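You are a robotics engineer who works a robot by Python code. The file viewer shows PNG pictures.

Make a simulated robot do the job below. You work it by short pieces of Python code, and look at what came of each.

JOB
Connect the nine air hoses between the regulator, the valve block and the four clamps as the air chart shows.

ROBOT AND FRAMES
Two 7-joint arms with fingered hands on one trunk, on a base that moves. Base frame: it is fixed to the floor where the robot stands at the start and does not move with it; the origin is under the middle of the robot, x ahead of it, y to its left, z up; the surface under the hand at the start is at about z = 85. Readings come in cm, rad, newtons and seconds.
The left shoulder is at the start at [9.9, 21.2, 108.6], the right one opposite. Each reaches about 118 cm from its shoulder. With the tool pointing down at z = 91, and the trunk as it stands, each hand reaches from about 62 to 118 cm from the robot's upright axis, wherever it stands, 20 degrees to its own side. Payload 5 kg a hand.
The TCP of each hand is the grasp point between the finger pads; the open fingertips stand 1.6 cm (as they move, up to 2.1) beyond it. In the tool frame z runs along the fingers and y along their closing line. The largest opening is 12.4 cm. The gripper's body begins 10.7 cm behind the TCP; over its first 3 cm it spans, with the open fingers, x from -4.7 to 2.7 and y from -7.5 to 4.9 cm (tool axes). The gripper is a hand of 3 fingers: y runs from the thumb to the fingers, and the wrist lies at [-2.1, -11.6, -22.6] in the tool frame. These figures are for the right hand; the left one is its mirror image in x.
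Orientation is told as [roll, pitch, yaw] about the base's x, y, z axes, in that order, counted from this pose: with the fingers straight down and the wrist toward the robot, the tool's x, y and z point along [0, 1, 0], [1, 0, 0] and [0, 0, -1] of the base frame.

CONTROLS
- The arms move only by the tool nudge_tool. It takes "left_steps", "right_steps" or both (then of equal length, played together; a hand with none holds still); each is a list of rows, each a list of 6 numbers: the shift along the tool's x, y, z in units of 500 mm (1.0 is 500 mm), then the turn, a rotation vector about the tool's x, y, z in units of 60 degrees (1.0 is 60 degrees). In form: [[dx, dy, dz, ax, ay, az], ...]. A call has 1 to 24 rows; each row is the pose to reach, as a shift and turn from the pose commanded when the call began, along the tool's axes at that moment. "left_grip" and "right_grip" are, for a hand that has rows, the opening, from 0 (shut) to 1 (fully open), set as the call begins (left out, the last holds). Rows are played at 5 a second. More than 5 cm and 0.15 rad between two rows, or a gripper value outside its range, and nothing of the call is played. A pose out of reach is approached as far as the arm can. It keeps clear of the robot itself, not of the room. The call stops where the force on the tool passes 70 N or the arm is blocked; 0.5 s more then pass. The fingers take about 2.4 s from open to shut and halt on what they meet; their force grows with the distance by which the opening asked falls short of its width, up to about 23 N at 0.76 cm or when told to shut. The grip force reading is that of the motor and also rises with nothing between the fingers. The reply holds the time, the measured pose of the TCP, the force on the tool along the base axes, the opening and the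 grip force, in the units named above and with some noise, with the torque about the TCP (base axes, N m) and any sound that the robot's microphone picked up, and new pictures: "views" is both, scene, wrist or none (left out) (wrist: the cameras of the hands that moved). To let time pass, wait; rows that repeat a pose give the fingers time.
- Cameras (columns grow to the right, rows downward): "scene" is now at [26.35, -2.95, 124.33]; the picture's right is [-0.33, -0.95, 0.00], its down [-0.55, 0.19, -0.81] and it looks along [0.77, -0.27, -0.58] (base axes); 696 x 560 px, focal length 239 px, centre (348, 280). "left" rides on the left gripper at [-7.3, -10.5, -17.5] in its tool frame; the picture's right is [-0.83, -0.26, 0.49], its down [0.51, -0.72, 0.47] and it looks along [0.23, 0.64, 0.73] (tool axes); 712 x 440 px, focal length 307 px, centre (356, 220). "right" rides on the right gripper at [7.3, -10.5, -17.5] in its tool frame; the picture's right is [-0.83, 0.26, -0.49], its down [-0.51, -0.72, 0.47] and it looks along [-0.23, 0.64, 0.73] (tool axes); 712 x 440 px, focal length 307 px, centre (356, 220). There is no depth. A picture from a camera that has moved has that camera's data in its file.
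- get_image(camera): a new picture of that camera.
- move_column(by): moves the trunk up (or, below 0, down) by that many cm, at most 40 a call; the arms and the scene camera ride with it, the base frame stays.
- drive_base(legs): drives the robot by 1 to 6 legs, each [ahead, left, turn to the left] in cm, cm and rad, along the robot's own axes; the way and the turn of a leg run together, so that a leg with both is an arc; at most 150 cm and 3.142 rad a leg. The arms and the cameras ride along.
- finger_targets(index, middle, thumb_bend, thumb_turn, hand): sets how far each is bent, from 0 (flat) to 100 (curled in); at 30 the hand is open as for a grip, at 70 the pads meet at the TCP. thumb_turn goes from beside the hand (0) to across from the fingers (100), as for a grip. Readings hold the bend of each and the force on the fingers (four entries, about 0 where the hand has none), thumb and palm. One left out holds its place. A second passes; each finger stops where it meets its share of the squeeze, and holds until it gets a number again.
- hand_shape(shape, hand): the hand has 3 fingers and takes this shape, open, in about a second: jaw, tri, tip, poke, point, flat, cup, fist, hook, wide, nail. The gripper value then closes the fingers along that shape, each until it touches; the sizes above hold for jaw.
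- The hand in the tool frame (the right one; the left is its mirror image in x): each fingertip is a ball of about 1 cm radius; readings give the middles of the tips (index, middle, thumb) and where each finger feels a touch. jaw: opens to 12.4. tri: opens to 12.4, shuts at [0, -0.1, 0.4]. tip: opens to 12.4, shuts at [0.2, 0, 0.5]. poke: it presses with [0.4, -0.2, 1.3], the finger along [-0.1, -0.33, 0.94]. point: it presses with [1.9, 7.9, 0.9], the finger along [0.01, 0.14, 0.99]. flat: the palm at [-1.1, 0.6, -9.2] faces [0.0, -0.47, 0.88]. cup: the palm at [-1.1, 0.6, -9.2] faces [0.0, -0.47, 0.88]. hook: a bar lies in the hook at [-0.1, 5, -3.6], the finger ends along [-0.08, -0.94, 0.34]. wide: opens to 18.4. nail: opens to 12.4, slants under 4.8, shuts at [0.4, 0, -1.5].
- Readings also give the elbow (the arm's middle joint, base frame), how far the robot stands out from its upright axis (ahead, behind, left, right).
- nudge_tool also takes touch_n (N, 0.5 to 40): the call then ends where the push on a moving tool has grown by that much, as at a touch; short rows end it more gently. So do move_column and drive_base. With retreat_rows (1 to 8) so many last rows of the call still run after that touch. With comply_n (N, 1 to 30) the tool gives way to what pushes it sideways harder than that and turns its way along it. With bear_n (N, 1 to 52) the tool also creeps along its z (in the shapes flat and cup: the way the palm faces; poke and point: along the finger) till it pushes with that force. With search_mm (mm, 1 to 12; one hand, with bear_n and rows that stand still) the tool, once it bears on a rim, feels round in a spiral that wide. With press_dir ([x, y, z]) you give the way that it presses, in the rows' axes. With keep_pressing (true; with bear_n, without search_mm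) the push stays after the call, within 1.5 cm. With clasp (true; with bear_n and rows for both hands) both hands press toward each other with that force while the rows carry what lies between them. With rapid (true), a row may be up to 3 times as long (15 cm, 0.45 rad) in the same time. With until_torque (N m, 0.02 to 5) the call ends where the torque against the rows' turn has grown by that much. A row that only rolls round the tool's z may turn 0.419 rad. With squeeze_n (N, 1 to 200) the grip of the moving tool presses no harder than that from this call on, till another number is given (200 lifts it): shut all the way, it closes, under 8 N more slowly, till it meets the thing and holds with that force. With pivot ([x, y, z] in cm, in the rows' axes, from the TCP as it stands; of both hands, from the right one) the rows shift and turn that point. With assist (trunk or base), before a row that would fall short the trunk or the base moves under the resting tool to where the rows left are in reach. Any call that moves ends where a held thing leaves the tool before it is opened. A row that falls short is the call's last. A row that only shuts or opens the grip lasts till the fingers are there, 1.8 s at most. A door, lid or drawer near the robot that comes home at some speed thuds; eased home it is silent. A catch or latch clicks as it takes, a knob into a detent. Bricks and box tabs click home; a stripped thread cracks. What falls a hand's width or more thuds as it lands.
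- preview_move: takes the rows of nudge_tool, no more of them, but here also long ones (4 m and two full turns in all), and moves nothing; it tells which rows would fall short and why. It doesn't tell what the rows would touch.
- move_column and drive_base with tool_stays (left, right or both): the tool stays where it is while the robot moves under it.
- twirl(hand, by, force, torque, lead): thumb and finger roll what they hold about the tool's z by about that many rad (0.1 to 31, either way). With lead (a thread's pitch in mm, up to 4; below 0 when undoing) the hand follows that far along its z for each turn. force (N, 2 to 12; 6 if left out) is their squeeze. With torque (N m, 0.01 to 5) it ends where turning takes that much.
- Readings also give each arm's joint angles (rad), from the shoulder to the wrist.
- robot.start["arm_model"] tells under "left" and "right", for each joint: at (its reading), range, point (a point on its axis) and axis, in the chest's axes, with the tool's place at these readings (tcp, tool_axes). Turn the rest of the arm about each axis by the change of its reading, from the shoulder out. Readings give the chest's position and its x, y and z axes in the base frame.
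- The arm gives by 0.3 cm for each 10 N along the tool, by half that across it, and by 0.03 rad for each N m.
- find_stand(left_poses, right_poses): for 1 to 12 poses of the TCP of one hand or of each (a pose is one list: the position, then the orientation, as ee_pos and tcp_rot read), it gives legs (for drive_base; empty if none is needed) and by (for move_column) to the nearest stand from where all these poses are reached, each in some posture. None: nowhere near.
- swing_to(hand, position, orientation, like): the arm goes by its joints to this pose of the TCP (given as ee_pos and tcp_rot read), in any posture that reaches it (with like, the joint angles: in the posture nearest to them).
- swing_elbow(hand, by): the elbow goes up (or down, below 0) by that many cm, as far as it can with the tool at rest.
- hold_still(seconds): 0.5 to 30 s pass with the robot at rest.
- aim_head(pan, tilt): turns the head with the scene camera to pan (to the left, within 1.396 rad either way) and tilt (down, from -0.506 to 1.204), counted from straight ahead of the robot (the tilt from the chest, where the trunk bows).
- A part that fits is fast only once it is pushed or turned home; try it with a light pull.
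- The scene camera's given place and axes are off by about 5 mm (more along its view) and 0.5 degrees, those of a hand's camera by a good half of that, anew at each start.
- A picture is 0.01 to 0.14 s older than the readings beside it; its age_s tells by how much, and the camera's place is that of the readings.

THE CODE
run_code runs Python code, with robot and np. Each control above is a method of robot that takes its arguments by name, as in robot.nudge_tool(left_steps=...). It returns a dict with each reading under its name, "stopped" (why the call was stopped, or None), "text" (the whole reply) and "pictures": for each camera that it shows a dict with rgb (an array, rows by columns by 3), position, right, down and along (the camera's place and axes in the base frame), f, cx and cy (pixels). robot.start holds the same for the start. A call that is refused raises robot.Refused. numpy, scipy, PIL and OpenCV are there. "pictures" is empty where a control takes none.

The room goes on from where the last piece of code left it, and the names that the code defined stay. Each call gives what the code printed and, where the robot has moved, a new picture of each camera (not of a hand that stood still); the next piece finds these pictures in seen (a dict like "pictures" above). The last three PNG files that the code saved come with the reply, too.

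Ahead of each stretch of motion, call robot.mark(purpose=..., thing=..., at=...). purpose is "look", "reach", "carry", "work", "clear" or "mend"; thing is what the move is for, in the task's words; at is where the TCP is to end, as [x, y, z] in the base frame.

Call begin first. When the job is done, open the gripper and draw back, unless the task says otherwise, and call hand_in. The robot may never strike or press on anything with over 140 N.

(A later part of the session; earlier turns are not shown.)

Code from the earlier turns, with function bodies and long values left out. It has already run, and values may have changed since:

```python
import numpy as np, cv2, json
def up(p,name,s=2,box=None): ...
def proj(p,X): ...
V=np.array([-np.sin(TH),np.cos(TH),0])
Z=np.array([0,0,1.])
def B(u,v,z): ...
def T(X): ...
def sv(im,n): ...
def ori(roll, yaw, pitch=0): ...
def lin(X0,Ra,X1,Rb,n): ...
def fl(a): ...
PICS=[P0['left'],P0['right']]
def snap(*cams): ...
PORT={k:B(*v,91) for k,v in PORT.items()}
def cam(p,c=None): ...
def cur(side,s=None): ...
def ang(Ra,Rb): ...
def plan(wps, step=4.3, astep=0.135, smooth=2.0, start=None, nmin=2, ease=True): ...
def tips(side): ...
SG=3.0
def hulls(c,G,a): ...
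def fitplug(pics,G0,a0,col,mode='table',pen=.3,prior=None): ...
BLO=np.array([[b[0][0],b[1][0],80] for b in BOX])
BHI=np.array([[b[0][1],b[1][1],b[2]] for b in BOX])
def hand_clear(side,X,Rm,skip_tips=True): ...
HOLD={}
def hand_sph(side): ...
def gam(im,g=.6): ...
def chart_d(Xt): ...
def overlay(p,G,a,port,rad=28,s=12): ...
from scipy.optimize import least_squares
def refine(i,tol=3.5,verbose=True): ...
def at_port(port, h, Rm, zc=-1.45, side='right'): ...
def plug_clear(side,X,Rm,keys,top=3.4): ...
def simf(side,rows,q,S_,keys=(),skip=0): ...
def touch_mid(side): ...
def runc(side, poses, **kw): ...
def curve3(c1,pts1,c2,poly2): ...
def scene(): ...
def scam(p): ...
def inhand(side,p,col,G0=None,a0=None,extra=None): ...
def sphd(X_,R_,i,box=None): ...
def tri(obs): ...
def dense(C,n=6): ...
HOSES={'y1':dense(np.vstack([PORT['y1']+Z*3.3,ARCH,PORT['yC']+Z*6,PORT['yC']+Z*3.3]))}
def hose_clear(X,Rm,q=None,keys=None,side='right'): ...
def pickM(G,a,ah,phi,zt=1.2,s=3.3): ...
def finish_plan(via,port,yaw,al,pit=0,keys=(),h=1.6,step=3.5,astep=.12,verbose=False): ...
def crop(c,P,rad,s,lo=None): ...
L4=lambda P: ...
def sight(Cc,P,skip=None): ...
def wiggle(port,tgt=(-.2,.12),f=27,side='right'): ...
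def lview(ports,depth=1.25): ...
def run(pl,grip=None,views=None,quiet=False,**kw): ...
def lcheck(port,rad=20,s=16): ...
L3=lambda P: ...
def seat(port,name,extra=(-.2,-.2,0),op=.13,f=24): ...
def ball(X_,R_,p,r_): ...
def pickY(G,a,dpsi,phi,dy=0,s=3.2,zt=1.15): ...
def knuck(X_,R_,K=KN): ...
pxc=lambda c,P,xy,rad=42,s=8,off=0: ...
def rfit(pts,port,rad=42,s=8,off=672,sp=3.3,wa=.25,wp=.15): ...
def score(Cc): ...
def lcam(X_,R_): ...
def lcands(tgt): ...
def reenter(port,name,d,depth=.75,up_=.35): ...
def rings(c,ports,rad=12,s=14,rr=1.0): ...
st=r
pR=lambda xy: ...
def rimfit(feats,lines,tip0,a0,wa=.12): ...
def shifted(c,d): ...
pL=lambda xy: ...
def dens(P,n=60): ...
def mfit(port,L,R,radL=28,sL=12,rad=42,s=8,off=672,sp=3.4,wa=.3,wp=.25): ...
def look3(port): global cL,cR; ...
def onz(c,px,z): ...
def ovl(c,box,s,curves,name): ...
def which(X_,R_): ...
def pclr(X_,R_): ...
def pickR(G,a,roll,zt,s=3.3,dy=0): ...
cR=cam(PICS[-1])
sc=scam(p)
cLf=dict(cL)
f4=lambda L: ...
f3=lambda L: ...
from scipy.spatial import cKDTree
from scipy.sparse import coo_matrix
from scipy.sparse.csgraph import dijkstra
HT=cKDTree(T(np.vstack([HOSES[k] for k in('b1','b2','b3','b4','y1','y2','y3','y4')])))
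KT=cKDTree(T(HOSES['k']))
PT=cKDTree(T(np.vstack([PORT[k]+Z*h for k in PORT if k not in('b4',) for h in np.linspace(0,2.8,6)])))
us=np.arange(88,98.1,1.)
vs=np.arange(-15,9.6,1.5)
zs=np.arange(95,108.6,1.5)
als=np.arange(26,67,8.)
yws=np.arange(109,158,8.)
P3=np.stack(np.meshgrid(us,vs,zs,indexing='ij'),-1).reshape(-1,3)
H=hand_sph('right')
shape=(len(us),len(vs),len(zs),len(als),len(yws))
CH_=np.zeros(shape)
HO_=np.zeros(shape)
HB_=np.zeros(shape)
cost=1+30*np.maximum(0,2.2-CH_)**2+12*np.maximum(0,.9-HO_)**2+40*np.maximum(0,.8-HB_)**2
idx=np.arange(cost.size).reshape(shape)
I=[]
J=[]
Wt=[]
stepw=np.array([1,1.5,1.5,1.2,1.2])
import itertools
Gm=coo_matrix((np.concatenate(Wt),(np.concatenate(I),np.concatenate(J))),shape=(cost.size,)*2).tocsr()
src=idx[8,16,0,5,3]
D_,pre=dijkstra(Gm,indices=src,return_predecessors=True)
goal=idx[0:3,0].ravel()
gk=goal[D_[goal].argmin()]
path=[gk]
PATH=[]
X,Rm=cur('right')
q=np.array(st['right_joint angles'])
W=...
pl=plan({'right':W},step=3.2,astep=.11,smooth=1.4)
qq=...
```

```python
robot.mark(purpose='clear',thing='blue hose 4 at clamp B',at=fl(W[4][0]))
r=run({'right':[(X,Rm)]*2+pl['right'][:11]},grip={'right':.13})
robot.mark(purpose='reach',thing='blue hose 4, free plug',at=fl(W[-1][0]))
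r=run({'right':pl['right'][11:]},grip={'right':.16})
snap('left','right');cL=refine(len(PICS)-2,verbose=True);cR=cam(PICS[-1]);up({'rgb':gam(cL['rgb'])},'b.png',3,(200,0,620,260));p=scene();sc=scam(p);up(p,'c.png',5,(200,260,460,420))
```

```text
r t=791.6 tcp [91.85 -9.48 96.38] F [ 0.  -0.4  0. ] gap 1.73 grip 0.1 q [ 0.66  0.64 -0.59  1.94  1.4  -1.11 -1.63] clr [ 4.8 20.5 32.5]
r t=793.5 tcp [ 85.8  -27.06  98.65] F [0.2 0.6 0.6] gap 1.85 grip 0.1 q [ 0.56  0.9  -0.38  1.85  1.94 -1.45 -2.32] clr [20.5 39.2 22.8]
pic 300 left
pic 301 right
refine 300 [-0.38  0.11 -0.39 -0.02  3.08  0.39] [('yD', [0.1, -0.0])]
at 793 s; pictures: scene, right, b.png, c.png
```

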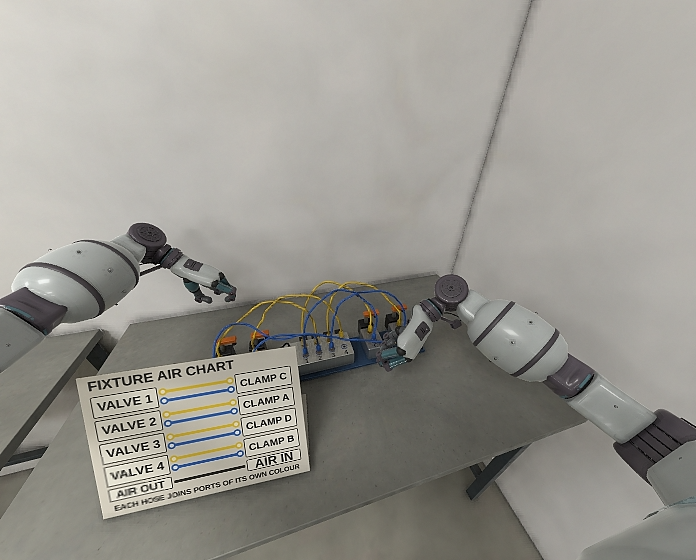

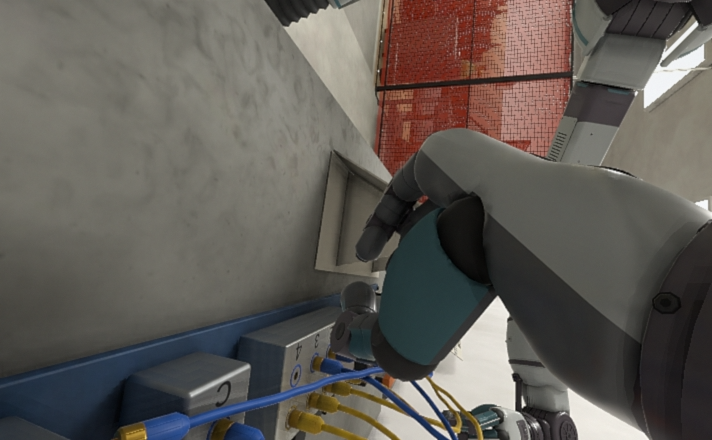

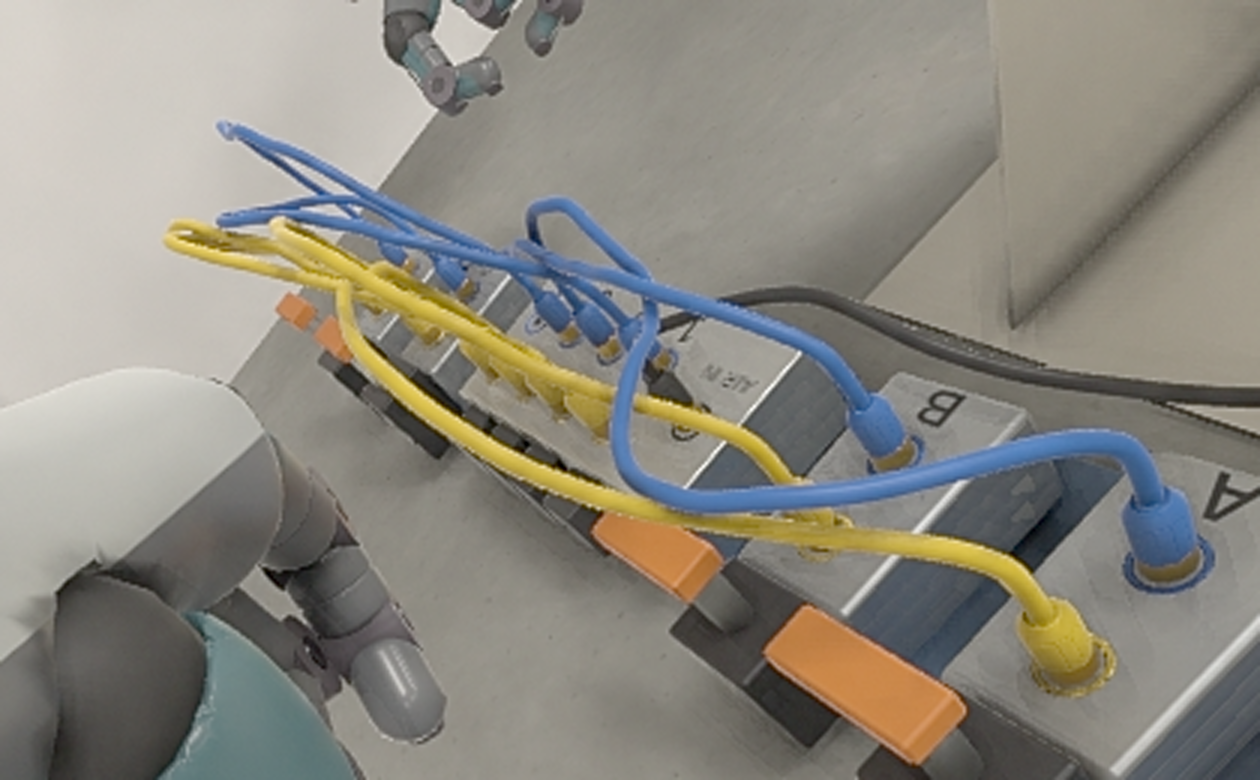

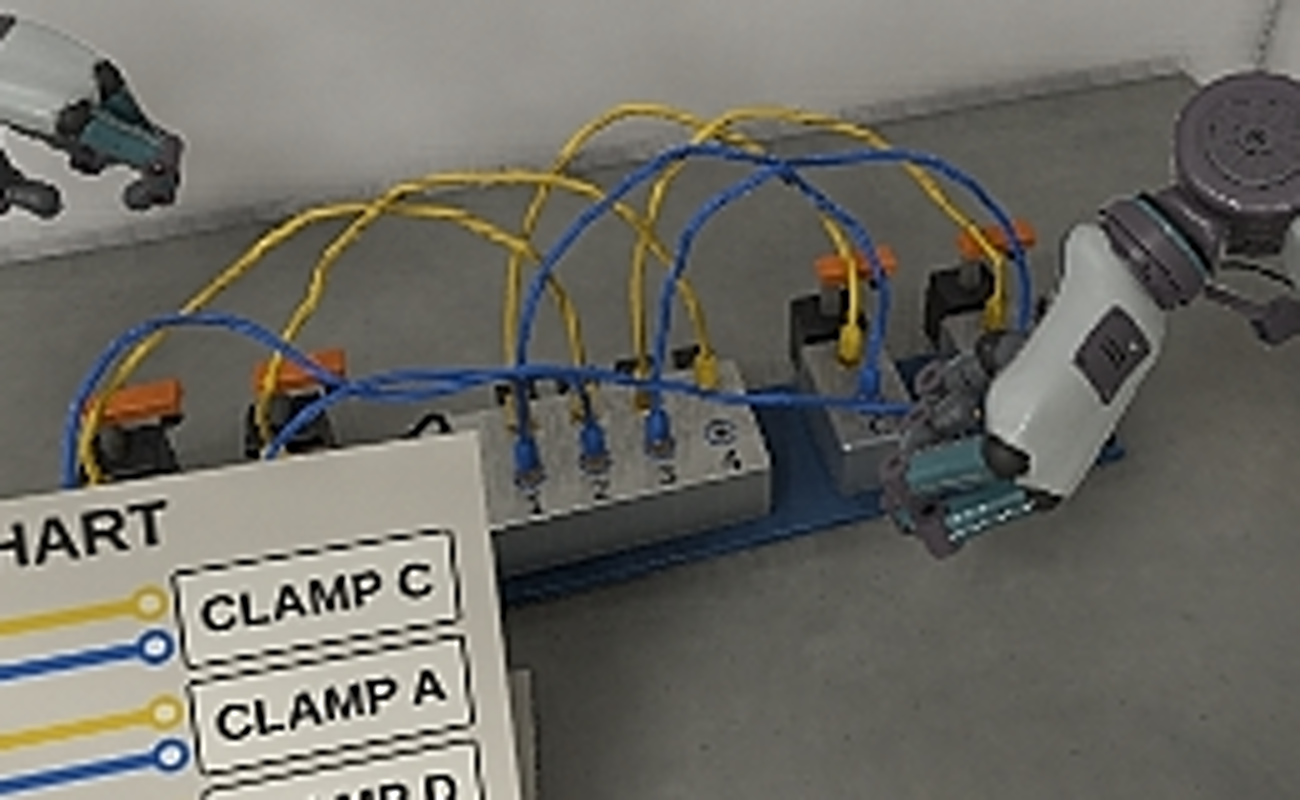

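```python
up({'rgb':gam(cR['rgb'])},'a.png',5,(80,370,300,440))
f5=lambda x,y:(200+x/5-.4,260+y/5-.4)
cc,e1=tri([(cR,133,434),(sc,*f5(963,411))]);tl,e2=tri([(cR,190,422),(sc,*f5(921,406))]);print(T(cc),T(tl),e1,e2)
a0=(cc-tl)/np.linalg.norm(cc-tl);G0=cc-a0*1.2;print(T(G0),T(a0),np.linalg.norm(cc-tl))
Hh=curve3(cR,[(200,420),(250,404),(300,390),(340,378)],sc,[f5(*x) for x in[(925,407),(880,406),(820,404),(760,398),(700,388),(640,380),(560,372)]])
```

```text
[ 93.68 -36.1   91.09] [ 94.27 -33.22  91.74] [array([1.4 , 4.06]), array([0.2 , 0.59])] [array([1.4 , 3.77]), array([0.18, 0.64])]
[ 93.92 -34.95  91.35] [-0.2  -0.96 -0.21] 3.0084803427304294
[ 93.9 -33.2  92.3] 1.6
[ 94.  -30.   93.2] 0.2
[ 94.7 -25.   94.2] 0.1
[ 94.8 -20.8  96. ] 0.0
at 793 s; pictures: a.png
```

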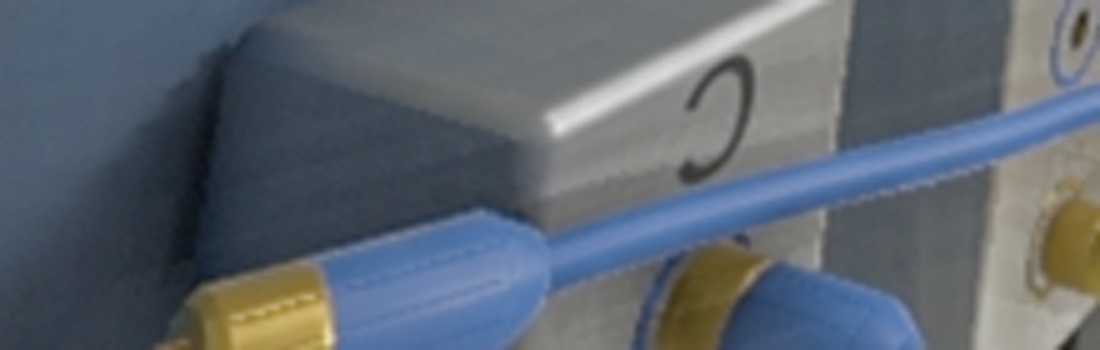

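```python
a0=B(-.12,-.96,-.26);a0/=np.linalg.norm(a0);G0=B(93.7,-35.2,91.7)
G,a,ov,s=fitplug([cR],G0,a0,'b',mode='free',prior=lambda G_,a_:.5*((proj(sc,G_)-f5(942,408.5))**2).sum()+20*((a_-a0)**2).sum());print(T(G),T(a),s);sv(ov,'a.png')
X,Rm=cur('right');q=np.array(st['right_joint angles'])
for dpsi in(0,15):
  for phi in(20,30,40,50,60,70):
    pk=pickY(G,a,dpsi,phi,0,3.3,1.25);s2=simf('right',lin(X,Rm,*pk,8),q,st)
    print(dpsi,phi,T(pk[0]).round(1),hand_clear('right',*pk),round(sphd(*pk,9),1),round(sphd(*pk,8),1),round(sphd(*pk,0),1),hose_clear(*pk,s2['q'],keys=('b1','b3','y1','y3','y4')),plug_clear('right',*pk,('bC','yC','bD','yD')).round(1),s2['q'],s2['mg'],s2['bad'],round(ang(Rm,pk[1]),2))
```

```text
[ 94.05 -34.68  91.33] [-0.09 -0.96 -0.26] 0.3386387590639841
0 20 [ 94.4 -33.7  90.3] (1.6, 1, 8) 2.8 1.1 0.4 (0.9, 12) 3.1 [ 0.95  0.8  -0.78  1.6   1.42 -1.77 -2.48] 0.24 0 0.72
0 30 [ 94.6 -33.7  90.4] (1.4, 1, 8) 3.2 1.3 0.3 (2.4, 11) 3.1 [ 0.86  0.84 -0.73  1.73  1.31 -1.64 -2.44] 0.37 0 0.75
0 40 [ 94.8 -33.8  90.5] (1.3, 1, 8) 3.5 1.4 0.2 (3.1, 10) 3.2 [ 0.77  0.88 -0.69  1.84  1.18 -1.5  -2.39] 0.51 0 0.82
0 50 [ 95.  -33.8  90.6] (1.0, 1, 8) 3.7 1.5 0.1 (3.8, 9) 3.3 [ 0.68  0.91 -0.66  1.94  1.03 -1.36 -2.33] 0.57 0 0.91
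0 60 [ 95.1 -33.9  90.8] (0.7, 1, 8) 3.8 1.6 0.1 (4.0, 9) 3.4 [ 0.58  0.93 -0.63  2.01  0.84 -1.23 -2.25] 0.5 0 1.03
0 70 [ 95.3 -33.9  91. ] (0.4, 1, 8) 3.7 1.6 0.1 (4.2, 8) 3.4 [ 0.48  0.91 -0.59  2.06  0.62 -1.11 -2.17] 0.44 0 1.16
15 20 [ 94.6 -33.8  90.3] (1.2, 1, 8) 2.6 1.4 -0.0 (1.4, 12) 3.0 [ 0.9   0.81 -0.74  1.63  1.41 -1.68 -2.24] 0.32 0 0.64
15 30 [ 94.8 -33.9  90.4] (1.0, 1, 8) 3.1 1.5 -0.1 (2.4, 10) 3.1 [ 0.84  0.84 -0.71  1.76  1.27 -1.57 -2.17] 0.43 0 0.72
15 40 [ 95.  -34.   90.5] (0.9, 1, 8) 3.4 1.6 -0.1 (3.2, 10) 3.4 [ 0.77  0.87 -0.7   1.87  1.11 -1.47 -2.1 ] 0.54 0 0.82
15 50 [ 95.1 -34.1  90.6] (0.6, 1, 8) 3.7 1.6 -0.1 (3.8, 9) 3.4 [ 0.7   0.89 -0.69  1.96  0.91 -1.38 -2.01] 0.55 0 0.94
15 60 [ 95.2 -34.2  90.8] (0.3, 1, 8) 3.8 1.6 -0.1 (4.1, 9) 3.3 [ 0.63  0.88 -0.68  2.03  0.68 -1.31 -1.93] 0.48 0 1.08
15 70 [ 95.3 -34.3  91. ] (-0.1, 1, 8) 3.7 1.6 -0.1 (4.2, 8) 3.2 [ 0.54  0.86 -0.67  2.07  0.43 -1.26 -1.86] 0.43 0 1.23
at 793 s; pictures: a.png
```

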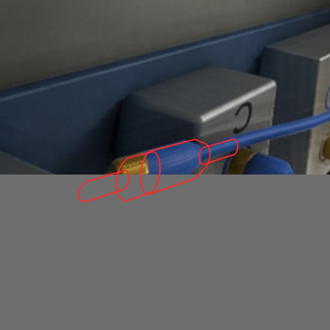

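```python
pk=pickY(G,a,0,32,0,3.2,1.25);hv=(pk[0]-pk[1][:,2]*5,pk[1])
pl=plan({'right':[hv]},step=3.4,astep=.12);s_=simf('right',pl['right'],q,st,('bC','bD'));print(s_,min(hose_clear(*x,keys=('b1','b3','b4')) for x in pl['right']))
robot.mark(purpose='reach',thing='blue hose 4, free plug',at=fl(pk[0]))
r=run(pl,grip={'right':.16});cR1=cR
snap('right');cR2=cam(PICS[-1]);p=scene();sc=scam(p);up(p,'c.png',8,(330,290,450,380));up({'rgb':gam(cR2['rgb'])},'b.png',4,(220,200,480,380))
```

```text
{'q': array([ 0.83,  0.92, -0.68,  1.86,  1.34, -1.64, -2.38]), 'mg': np.float64(0.36), 'cl': array([20.8, 33.3, 22.4]), 'dq': np.float64(0.09), 'bad': 0, 'hb': 5.6, 'pc': np.float64(5.3), 'n': 9, 'elb': array([ 53., -63., 113.])} (3.4, 0)
r t=795.5 tcp [ 91.87 -34.85  94.43] F [0.7 0.4 0. ] gap 1.85 grip 0.0 q [ 0.83  0.91 -0.67  1.86  1.34 -1.66 -2.38] clr [27.3 33.2 23. ]
pic 302 right
at 796 s; pictures: scene, right, c.png, b.png
```

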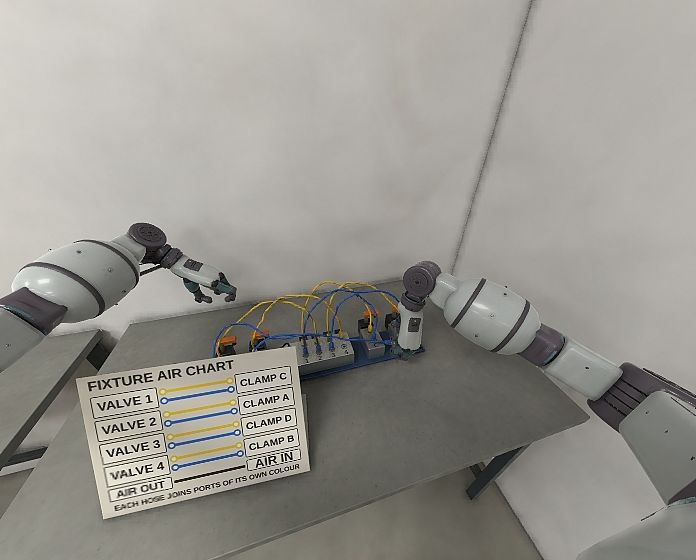

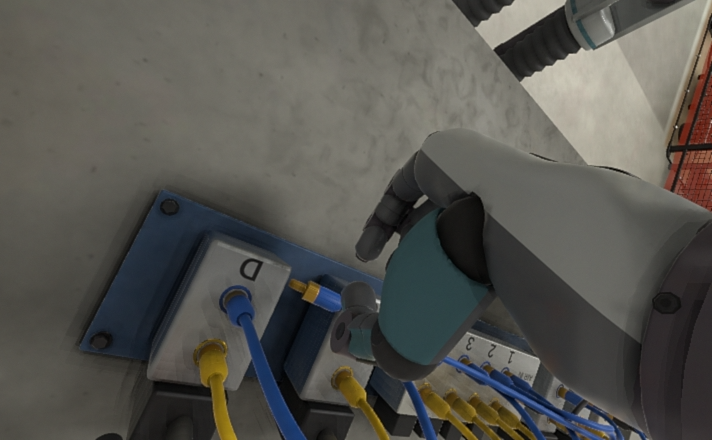

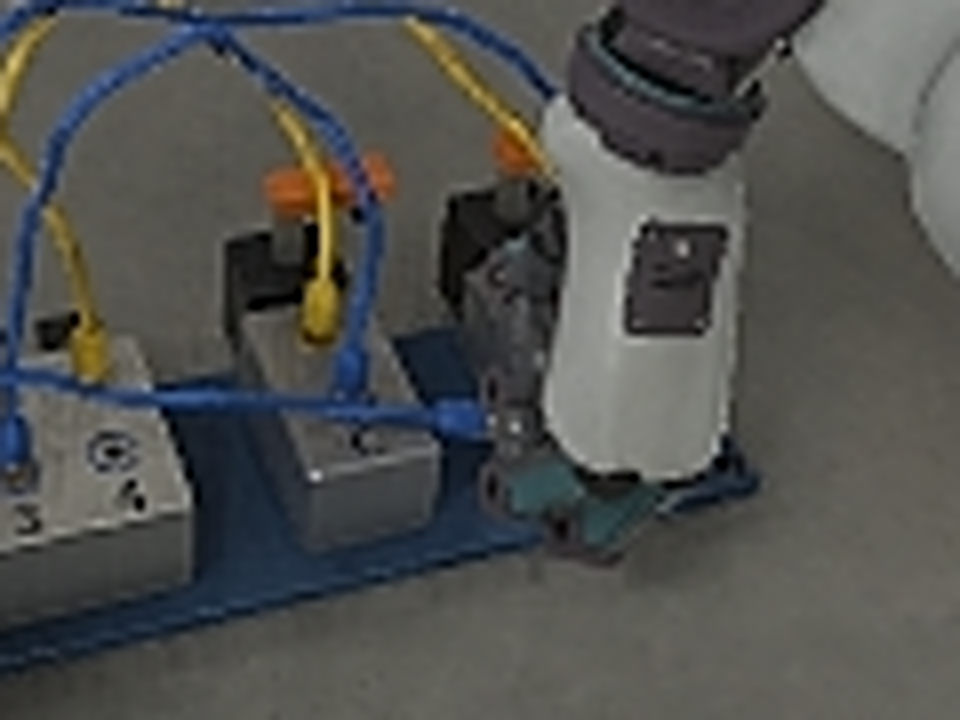

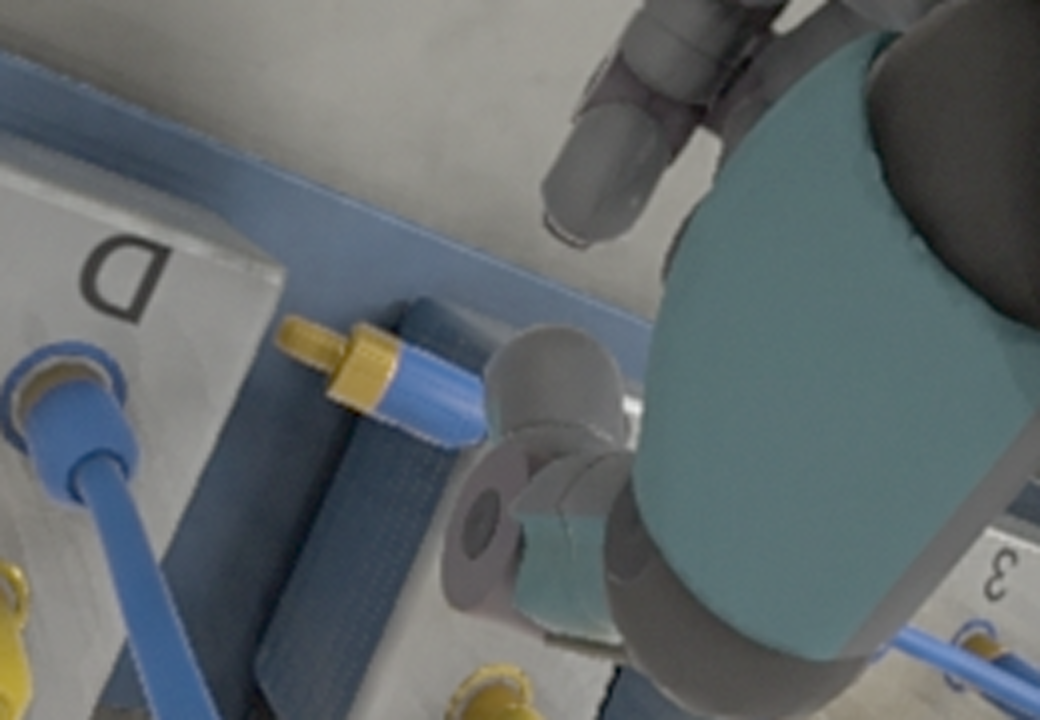

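```python
obs=[(cR2,(220+281/4-.4,200+333/4-.4),0,.7),(cR2,(220+383/4-.4,200+380/4-.4),2.27,.7),(cR1,(80+550/5-.4,370+260/5-.4),4.5,1.5),(cR1,(80+300/5-.4,370+330/5-.4),2.27,3),(sc,(330+432/8-.44,290+416/8-.44),4.5,.5),(sc,f5(963,411),1.8,.7)]
def res(x):
    a_=x[3:]/np.linalg.norm(x[3:]);return np.concatenate([(proj(c,x[:3]-a_*s)-np.array(u))/w for c,u,s,w in obs]+[[(np.linalg.norm(x[3:])-1)*10]])
s=least_squares(res,np.r_[G+a*SG,a]);a=s.x[3:]/np.linalg.norm(s.x[3:]);G=s.x[:3]-a*SG;print(T(G),T(a),T(s.x[:3]),s.fun.round(1))
# how far this camera is off on the two seated plugs and clamp D
sv(np.hstack([overlay(cR2,G,a,PORT['bD'],70,5),overlay(cR1,G,a,PORT['bC'],70,5)]),'a.png')
pk=pickY(G,a,0,32,0,3.2,1.25);print(T(pk[0]),hand_clear('right',*pk),sphd(*pk,9),sphd(*pk,8),sphd(*pk,0))
```

```text
[ 94.2  -34.77  91.  ] [ 0.04 -0.92 -0.38] [ 94.32 -37.54  89.85] [ 0.2  0.8  2.3 -1.3 -1.8  1.5  0.   1.8  2.   0.8 -1.7  0.8  0. ]
[ 94.69 -33.74  90.18] (1.7, 1, 8) 2.840537367760637 1.2718466500432957 0.5591193644378435
at 796 s; pictures: a.png
```

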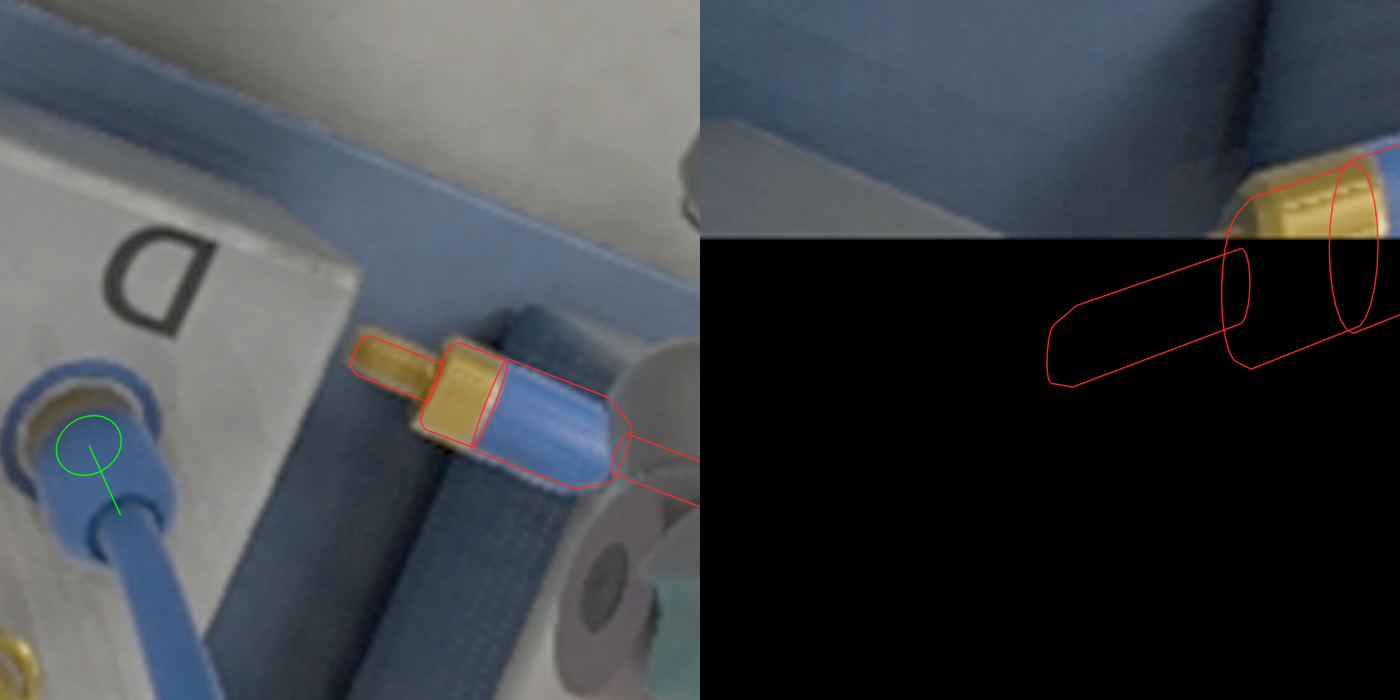

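```python
def seated_ov(c,ports,P,rad,s,extra=None):
    ct=proj(c,P);x0,y0=ct-rad;im=gam(cv2.warpAffine(c['rgb'],np.array([[1/s,0,x0],[0,1/s,y0]]),(2*rad*s,)*2,flags=cv2.INTER_CUBIC|cv2.WARP_INVERSE_MAP),.7)
    for G_,a_ in [(PORT[k]+Z*(SG-1.3),-Z) for k in ports]+(extra or []):
        for n_,hl in hulls(c,G_,a_):
            if n_!='hose': cv2.polylines(im,[np.round((hl-[x0,y0])*s*16).astype(np.int32)],True,(255,40,40),1,cv2.LINE_AA,4)
    return im
sv(np.hstack([seated_ov(sc,['bC','yC'],G+V*2.5,20,16,[(G,a)]),seated_ov(cR1,['bC','y4','b3'],PORT['bC']+V*2+Z*1,80,4,[(G,a)])]),'a.png')
print(T(cR1['position']),T(cR2['position']),T(sc['position']))
```

```text
[ 84.05 -48.25 105.11] [ 90.5  -47.36 112.61] [ 44.71  -7.3  154.31]
at 796 s; pictures: a.png
```

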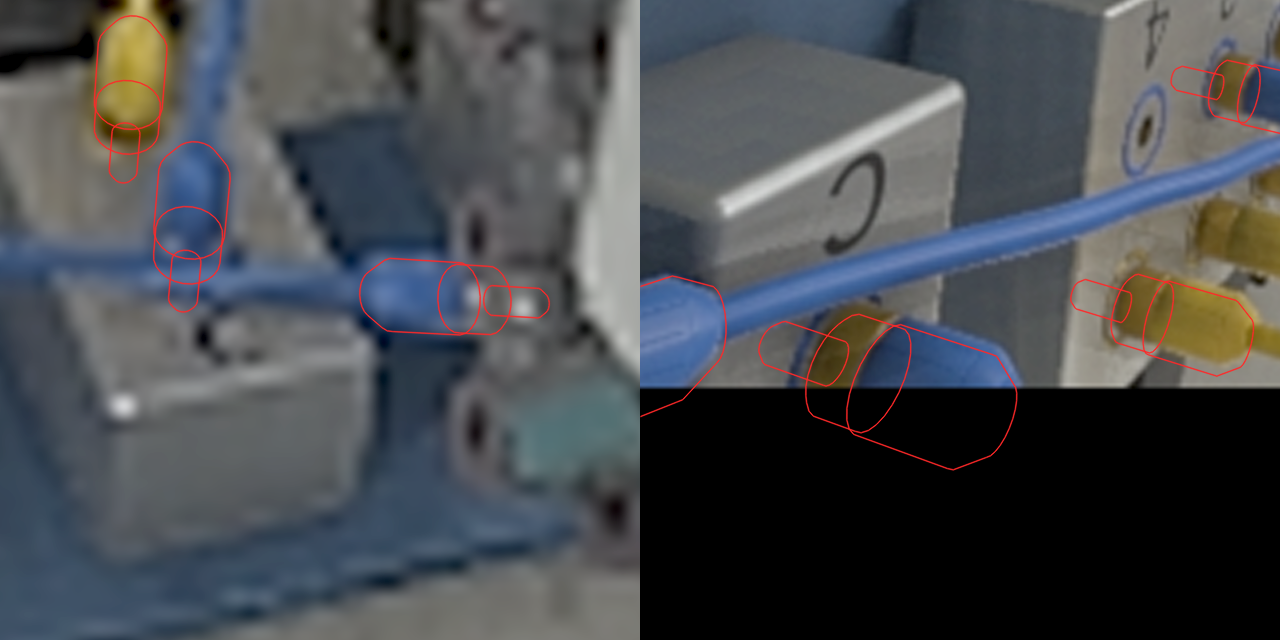

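```python
a=B(-.02,-.94,-.33);a/=np.linalg.norm(a);G=B(94.12,-34.85,91.15)
pk=pickY(G,a,0,32,0,3.25,1.2);zt=pk[1][:,2];print(hand_clear('right',*pk),sphd(*pk,0),ang(cur('right')[1],pk[1]))
r=run({'right':[(pk[0]-zt*3.6,pk[1]),(pk[0]-zt*2.3,pk[1])]},grip={'right':.18},quiet=True)
r=run({'right':[(pk[0]-zt*d,pk[1]) for d in(1.3,.6,.25,0)]},touch_n=3);X,Rm=cur('right');print(Rm.T@(G-X))
snap('right');cR3=cam(PICS[-1]);sv(overlay(cR3,G,a,PORT['bD'],56,7),'a.png')
```

```text
(1.6, 1, 8) 0.5573756995903655 0.10304422603170081
r t=798.0 tcp [ 94.68 -33.68  90.42] F [ 0.1  0.2 -0.3] gap 2.2 grip 0.1 q [ 0.82  0.86 -0.69  1.74  1.34 -1.59 -2.54] clr [28.6 33.8 24.7]
[ 0.88 -0.12 -1.2 ]
pic 303 right
at 798 s; pictures: scene, right, a.png
```

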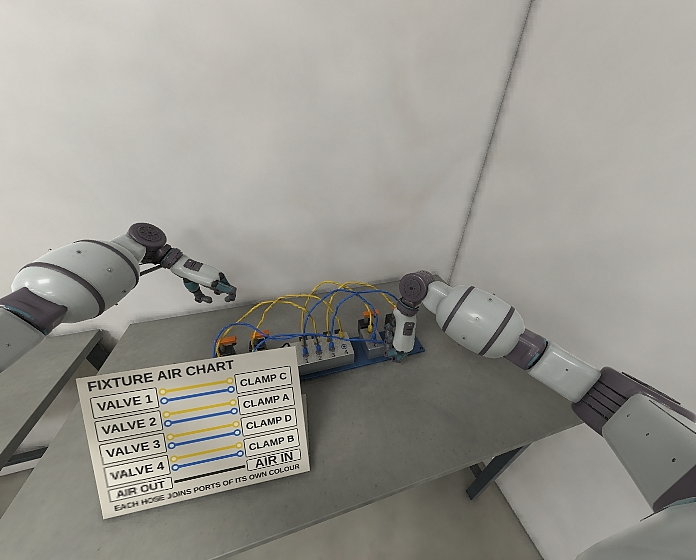

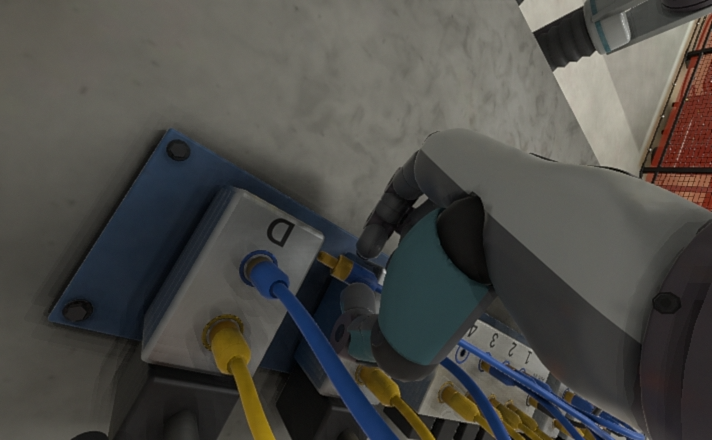

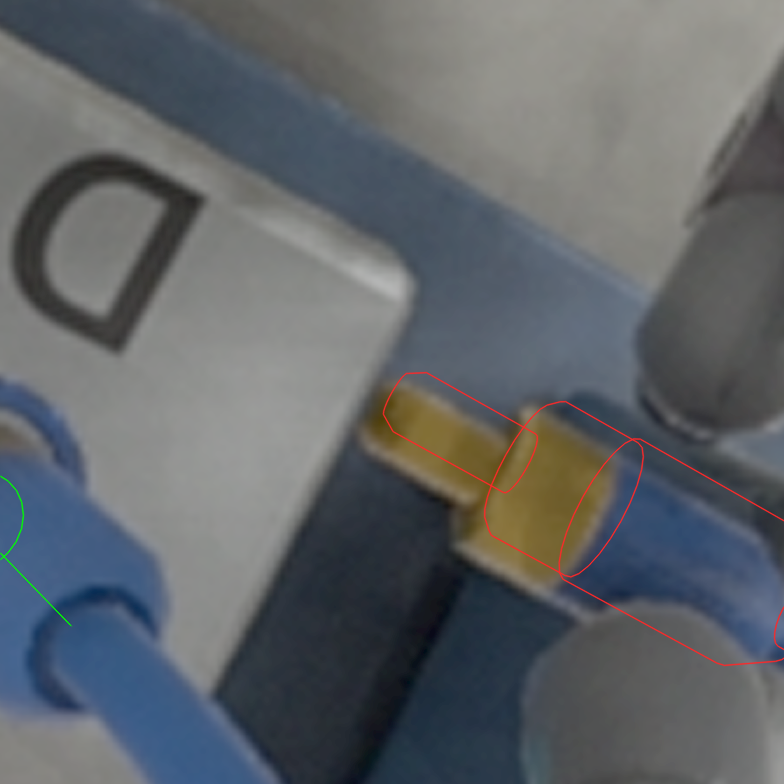

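```python
o3=np.floor(proj(cR3,G+a*SG))-56
obs=[(cR2,(220+281/4-.4,200+333/4-.4),0,.7),(cR2,(220+383/4-.4,200+380/4-.4),2.27,.7),(cR3,o3+np.array([379,413])/7,0,.7),(cR3,o3+np.array([574,516])/7,2.27,.7),(cR1,(80+550/5-.4,370+260/5-.4),4.5,2),(sc,(330+432/8-.44,290+416/8-.44),4.5,.6)]
s=least_squares(res,np.r_[G+a*SG,a]);a2=s.x[3:]/np.linalg.norm(s.x[3:]);G2=s.x[:3]-a2*SG;print(T(G2),T(a2),s.fun.round(1));print('tool',Rm.T@(G2-X),Rm.T@a2)
sv(np.hstack([overlay(cR3,G2,a2,PORT['bD'],48,7),overlay(cR2,G2,a2,PORT['bD'],48,7)]),'a.png')
```

```text
[ 94.29 -34.69  90.76] [ 0.01 -0.91 -0.41] [ 0.2 -0.1  1.3 -1.1 -1.2  0.2  1.5  0.9 -2.4  1.6  1.1  0.9 -0. ]
tool [ 0.85 -0.03 -0.76] [1.   0.02 0.09]
at 798 s; pictures: a.png
```

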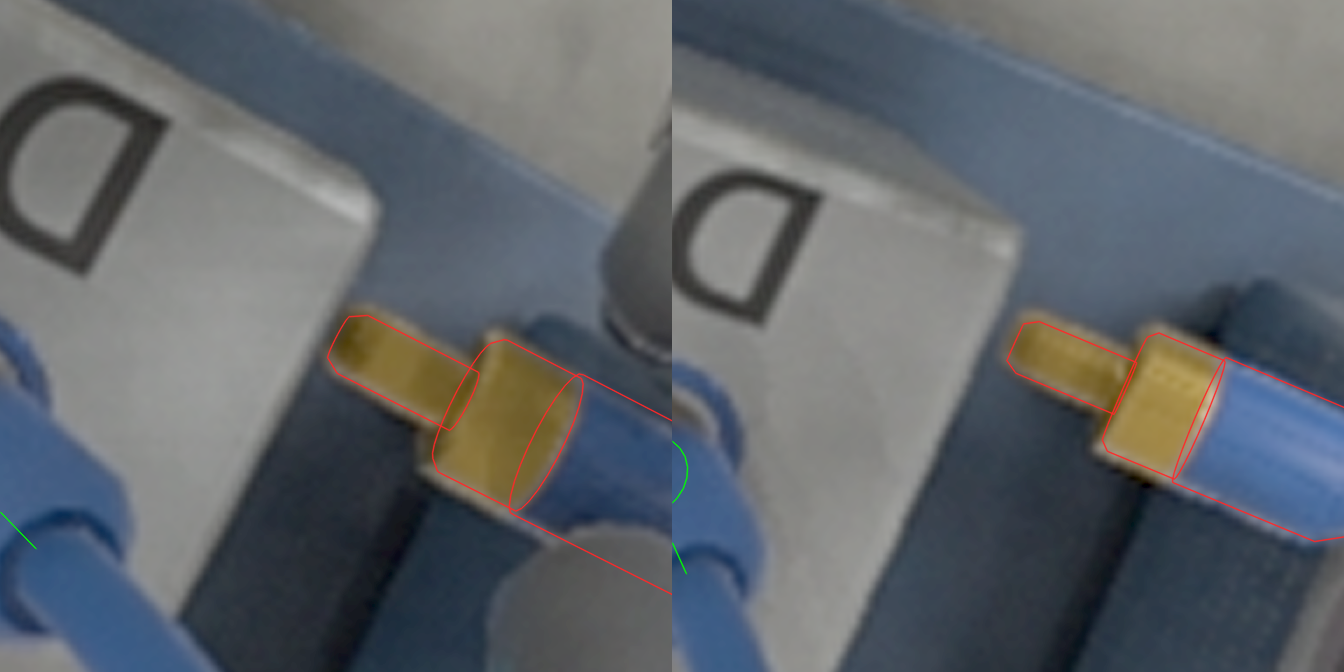

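```python
X2=X+Rm@np.array([.1,.05,.38]);print(hand_clear('right',X2,Rm),sphd(X2,Rm,0),sphd(X2,Rm,8))
r=runc('right',[((X+X2)/2,Rm),(X2,Rm)],touch_n=3)
r=run({'right':[cur('right')]*5},grip={'right':0},squeeze_n=6);tips('right')
snap('right');g,aa,_=inhand('right',PICS[-1],'b');X,Rm=cur('right');sv(overlay(cam(PICS[-1]),X+Rm@g,Rm@aa,PORT['b4'],42,8),'a.png')
```

```text
(1.4, 1, 8) 0.32106714762972455 1.1017172840736622
r t=798.8 tcp [ 94.92 -33.79  90.09] F [-0.6 -0.2 -0.1] gap 2.2 grip 0.0 q [ 0.82  0.85 -0.69  1.72  1.34 -1.59 -2.54] clr [28.8 33.8 25. ]
  > ['right_mean force: [0.01, 0.08, 0.12]', 'right_touch: [[0.61, 0.45, -1.29], -, [0.38, -0.99, -1.42]]']
r t=800.7 tcp [ 94.92 -33.79  90.11] F [-0.3 -0.1  0.9] gap 0.85 grip 5.7 q [ 0.82  0.85 -0.69  1.72  1.34 -1.59 -2.54] clr [28.8 33.8 25. ]
right tips [ 0.55  1.21 -1.55] [ 0.26 -1.71 -1.51] world [ 93.05 -34.49  90.57] [ 95.54 -34.77  92.09] ff [4.8, 0.1, 0.0, 0.0, 5.5, 0.0]
pic 304 right
inhand G [ 0.75 -0.26 -1.33] a [ 1.   -0.03  0.02] tip [ 3.75 -0.34 -1.26] touch [ 0.49 -0.27 -1.35] cost 0.78
at 801 s; pictures: scene, right, a.png
```

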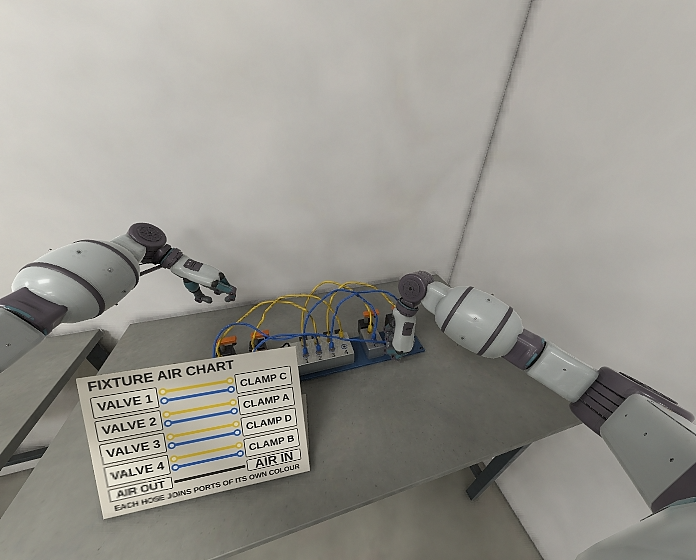

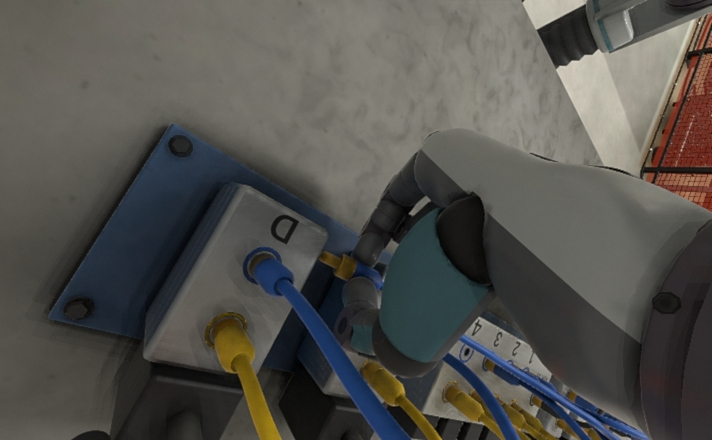

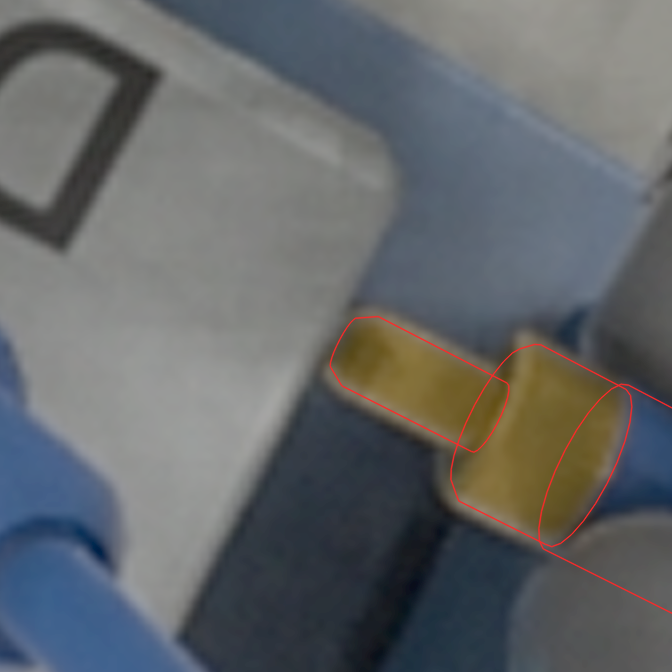

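```python
HOLD['right']=(np.array([.75,-.25,-1.15]),np.array([1,-.03,0.02])/np.linalg.norm([1,-.03,.02]));q=np.array(st['right_joint angles']);X,Rm=cur('right')
def carry4(yaw,al,pit):
    RI=ori(-al,yaw,pit);g,aa=HOLD['right'];XI=PORT['b4']+Z*1.6-RI@(g+aa*SG);up_=B(-.5,.05,.87);st0=(X+up_*1.5,Rm)
    p_=plan({'right':[(X+up_*5,Rm),(B(89,-29,100),ori(-50,148)),(B(91.5,-22,104),ori(-73,124)),(B(95.3,-19.3,101.5),ori(-80,yaw+1,pit)),(XI+Z*1.2,RI),(XI,RI)]},start={'right':st0},step=3.6,astep=.125)
    rows=[(X+up_*.7,Rm),st0]+p_['right'];s_=simf('right',rows,q,st,('b3','bC','y3','y4','bD'),skip=3);X3=at_port('b4',2.5,RI,-1.3)[0];s2=simf('right',[(X3,RI)],s_['q'],st,('b3','bC','y3','y4'))
    print(yaw,al,pit,s_,'| seated',s2['hb'],s2['pc'],plug_clear('right',X3,RI,('bC',)).round(1),round(sphd(X3,RI,17),1),hose_clear(X3,RI,keys=('b1',)),min(hose_clear(*x,keys=('b1','b3','y3','y4')) for x in rows),s2['q'][4:]);return rows
for yaw in(104,110,116): rows=carry4(yaw,80,-3)
```

```text
104 80 -3 {'q': array([ 0.27,  0.57, -0.27,  1.9 ,  1.62, -0.58, -2.44]), 'mg': np.float64(0.39), 'cl': array([12.3, 28.9, 23.1]), 'dq': np.float64(0.13), 'bad': 0, 'hb': 4.1, 'pc': np.float64(1.1), 'n': 20, 'elb': array([ 38., -51.,  96.])} | seated 1.7 0.8 3.4 2.6 (3.8, 10) (1.0, 1) [ 1.66 -0.59 -2.52]
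110 80 -3 {'q': array([ 0.3 ,  0.57, -0.25,  1.85,  1.75, -0.71, -2.55]), 'mg': np.float64(0.39), 'cl': array([13.1, 30.4, 23.1]), 'dq': np.float64(0.12), 'bad': 0, 'hb': 4.1, 'pc': np.float64(1.3), 'n': 20, 'elb': array([ 40., -51.,  96.])} | seated 1.7 1.0 2.8 2.6 (3.2, 10) (1.4, 0) [ 1.77 -0.72 -2.62]
116 80 -3 {'q': array([ 0.34,  0.57, -0.24,  1.8 ,  1.84, -0.84, -2.63]), 'mg': np.float64(0.37), 'cl': array([14. , 31.8, 23.1]), 'dq': np.float64(0.12), 'bad': 0, 'hb': 3.9, 'pc': np.float64(1.4), 'n': 19, 'elb': array([ 41., -51.,  96.])} | seated 1.7 1.2 2.2 2.6 (2.6, 10) (1.4, 0) [ 1.85 -0.85 -2.69]
at 801 s; pictures: none, as the robot has not moved
```

```python
rows=carry4(114,80,-3)
robot.mark(purpose='carry',thing='blue hose 4 to valve 4 blue port',at=fl(rows[-1][0]))
r=run({'right':rows[:3]},grip={'right':0},squeeze_n=11)
if st['right_grip_force']>8 and touch_mid('right')[2]>-1.52:
    r=run({'right':rows[3:]});look3('b4');up(scene(),'c.png',5,(200,260,460,420))
```

```text
114 80 -3 {'q': array([ 0.32,  0.57, -0.24,  1.82,  1.81, -0.8 , -2.61]), 'mg': np.float64(0.39), 'cl': array([13.7, 31.3, 23.1]), 'dq': np.float64(0.13), 'bad': 0, 'hb': 4.0, 'pc': np.float64(1.4), 'n': 19, 'elb': array([ 41., -51.,  96.])} | seated 1.7 1.1 2.4 2.6 (2.8, 10) (1.4, 0) [ 1.83 -0.81 -2.67]
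  > ['right_touch: [[0.58, 0.52, -1.38], -, [0.28, -0.89, -1.44]]']
r t=801.7 tcp [ 93.59 -33.55  92.23] F [-0.2 -0.2 -1.1] gap 0.72 grip 11.1 q [ 0.82  0.88 -0.68  1.78  1.36 -1.61 -2.51] clr [27.9 33.6 24.1]
  > ['right_touch: [[0.43, 0.49, -1.31], -, [0.31, -0.89, -1.41]]']
r t=805.2 tcp [ 97.8  -19.16  96.06] F [-0.4  0.1 -1.4] gap 0.71 grip 11.0 q [ 0.32  0.56 -0.23  1.81  1.82 -0.82 -2.62] clr [15.4 31.7 34.7]
pic 305 left
pic 306 right
no ports
model tip-port [ 0.08 -0.27  1.48] [-0.15 -0.04 -0.99]
at 805 s; pictures: scene, right, a.png, b.png, c.png
```

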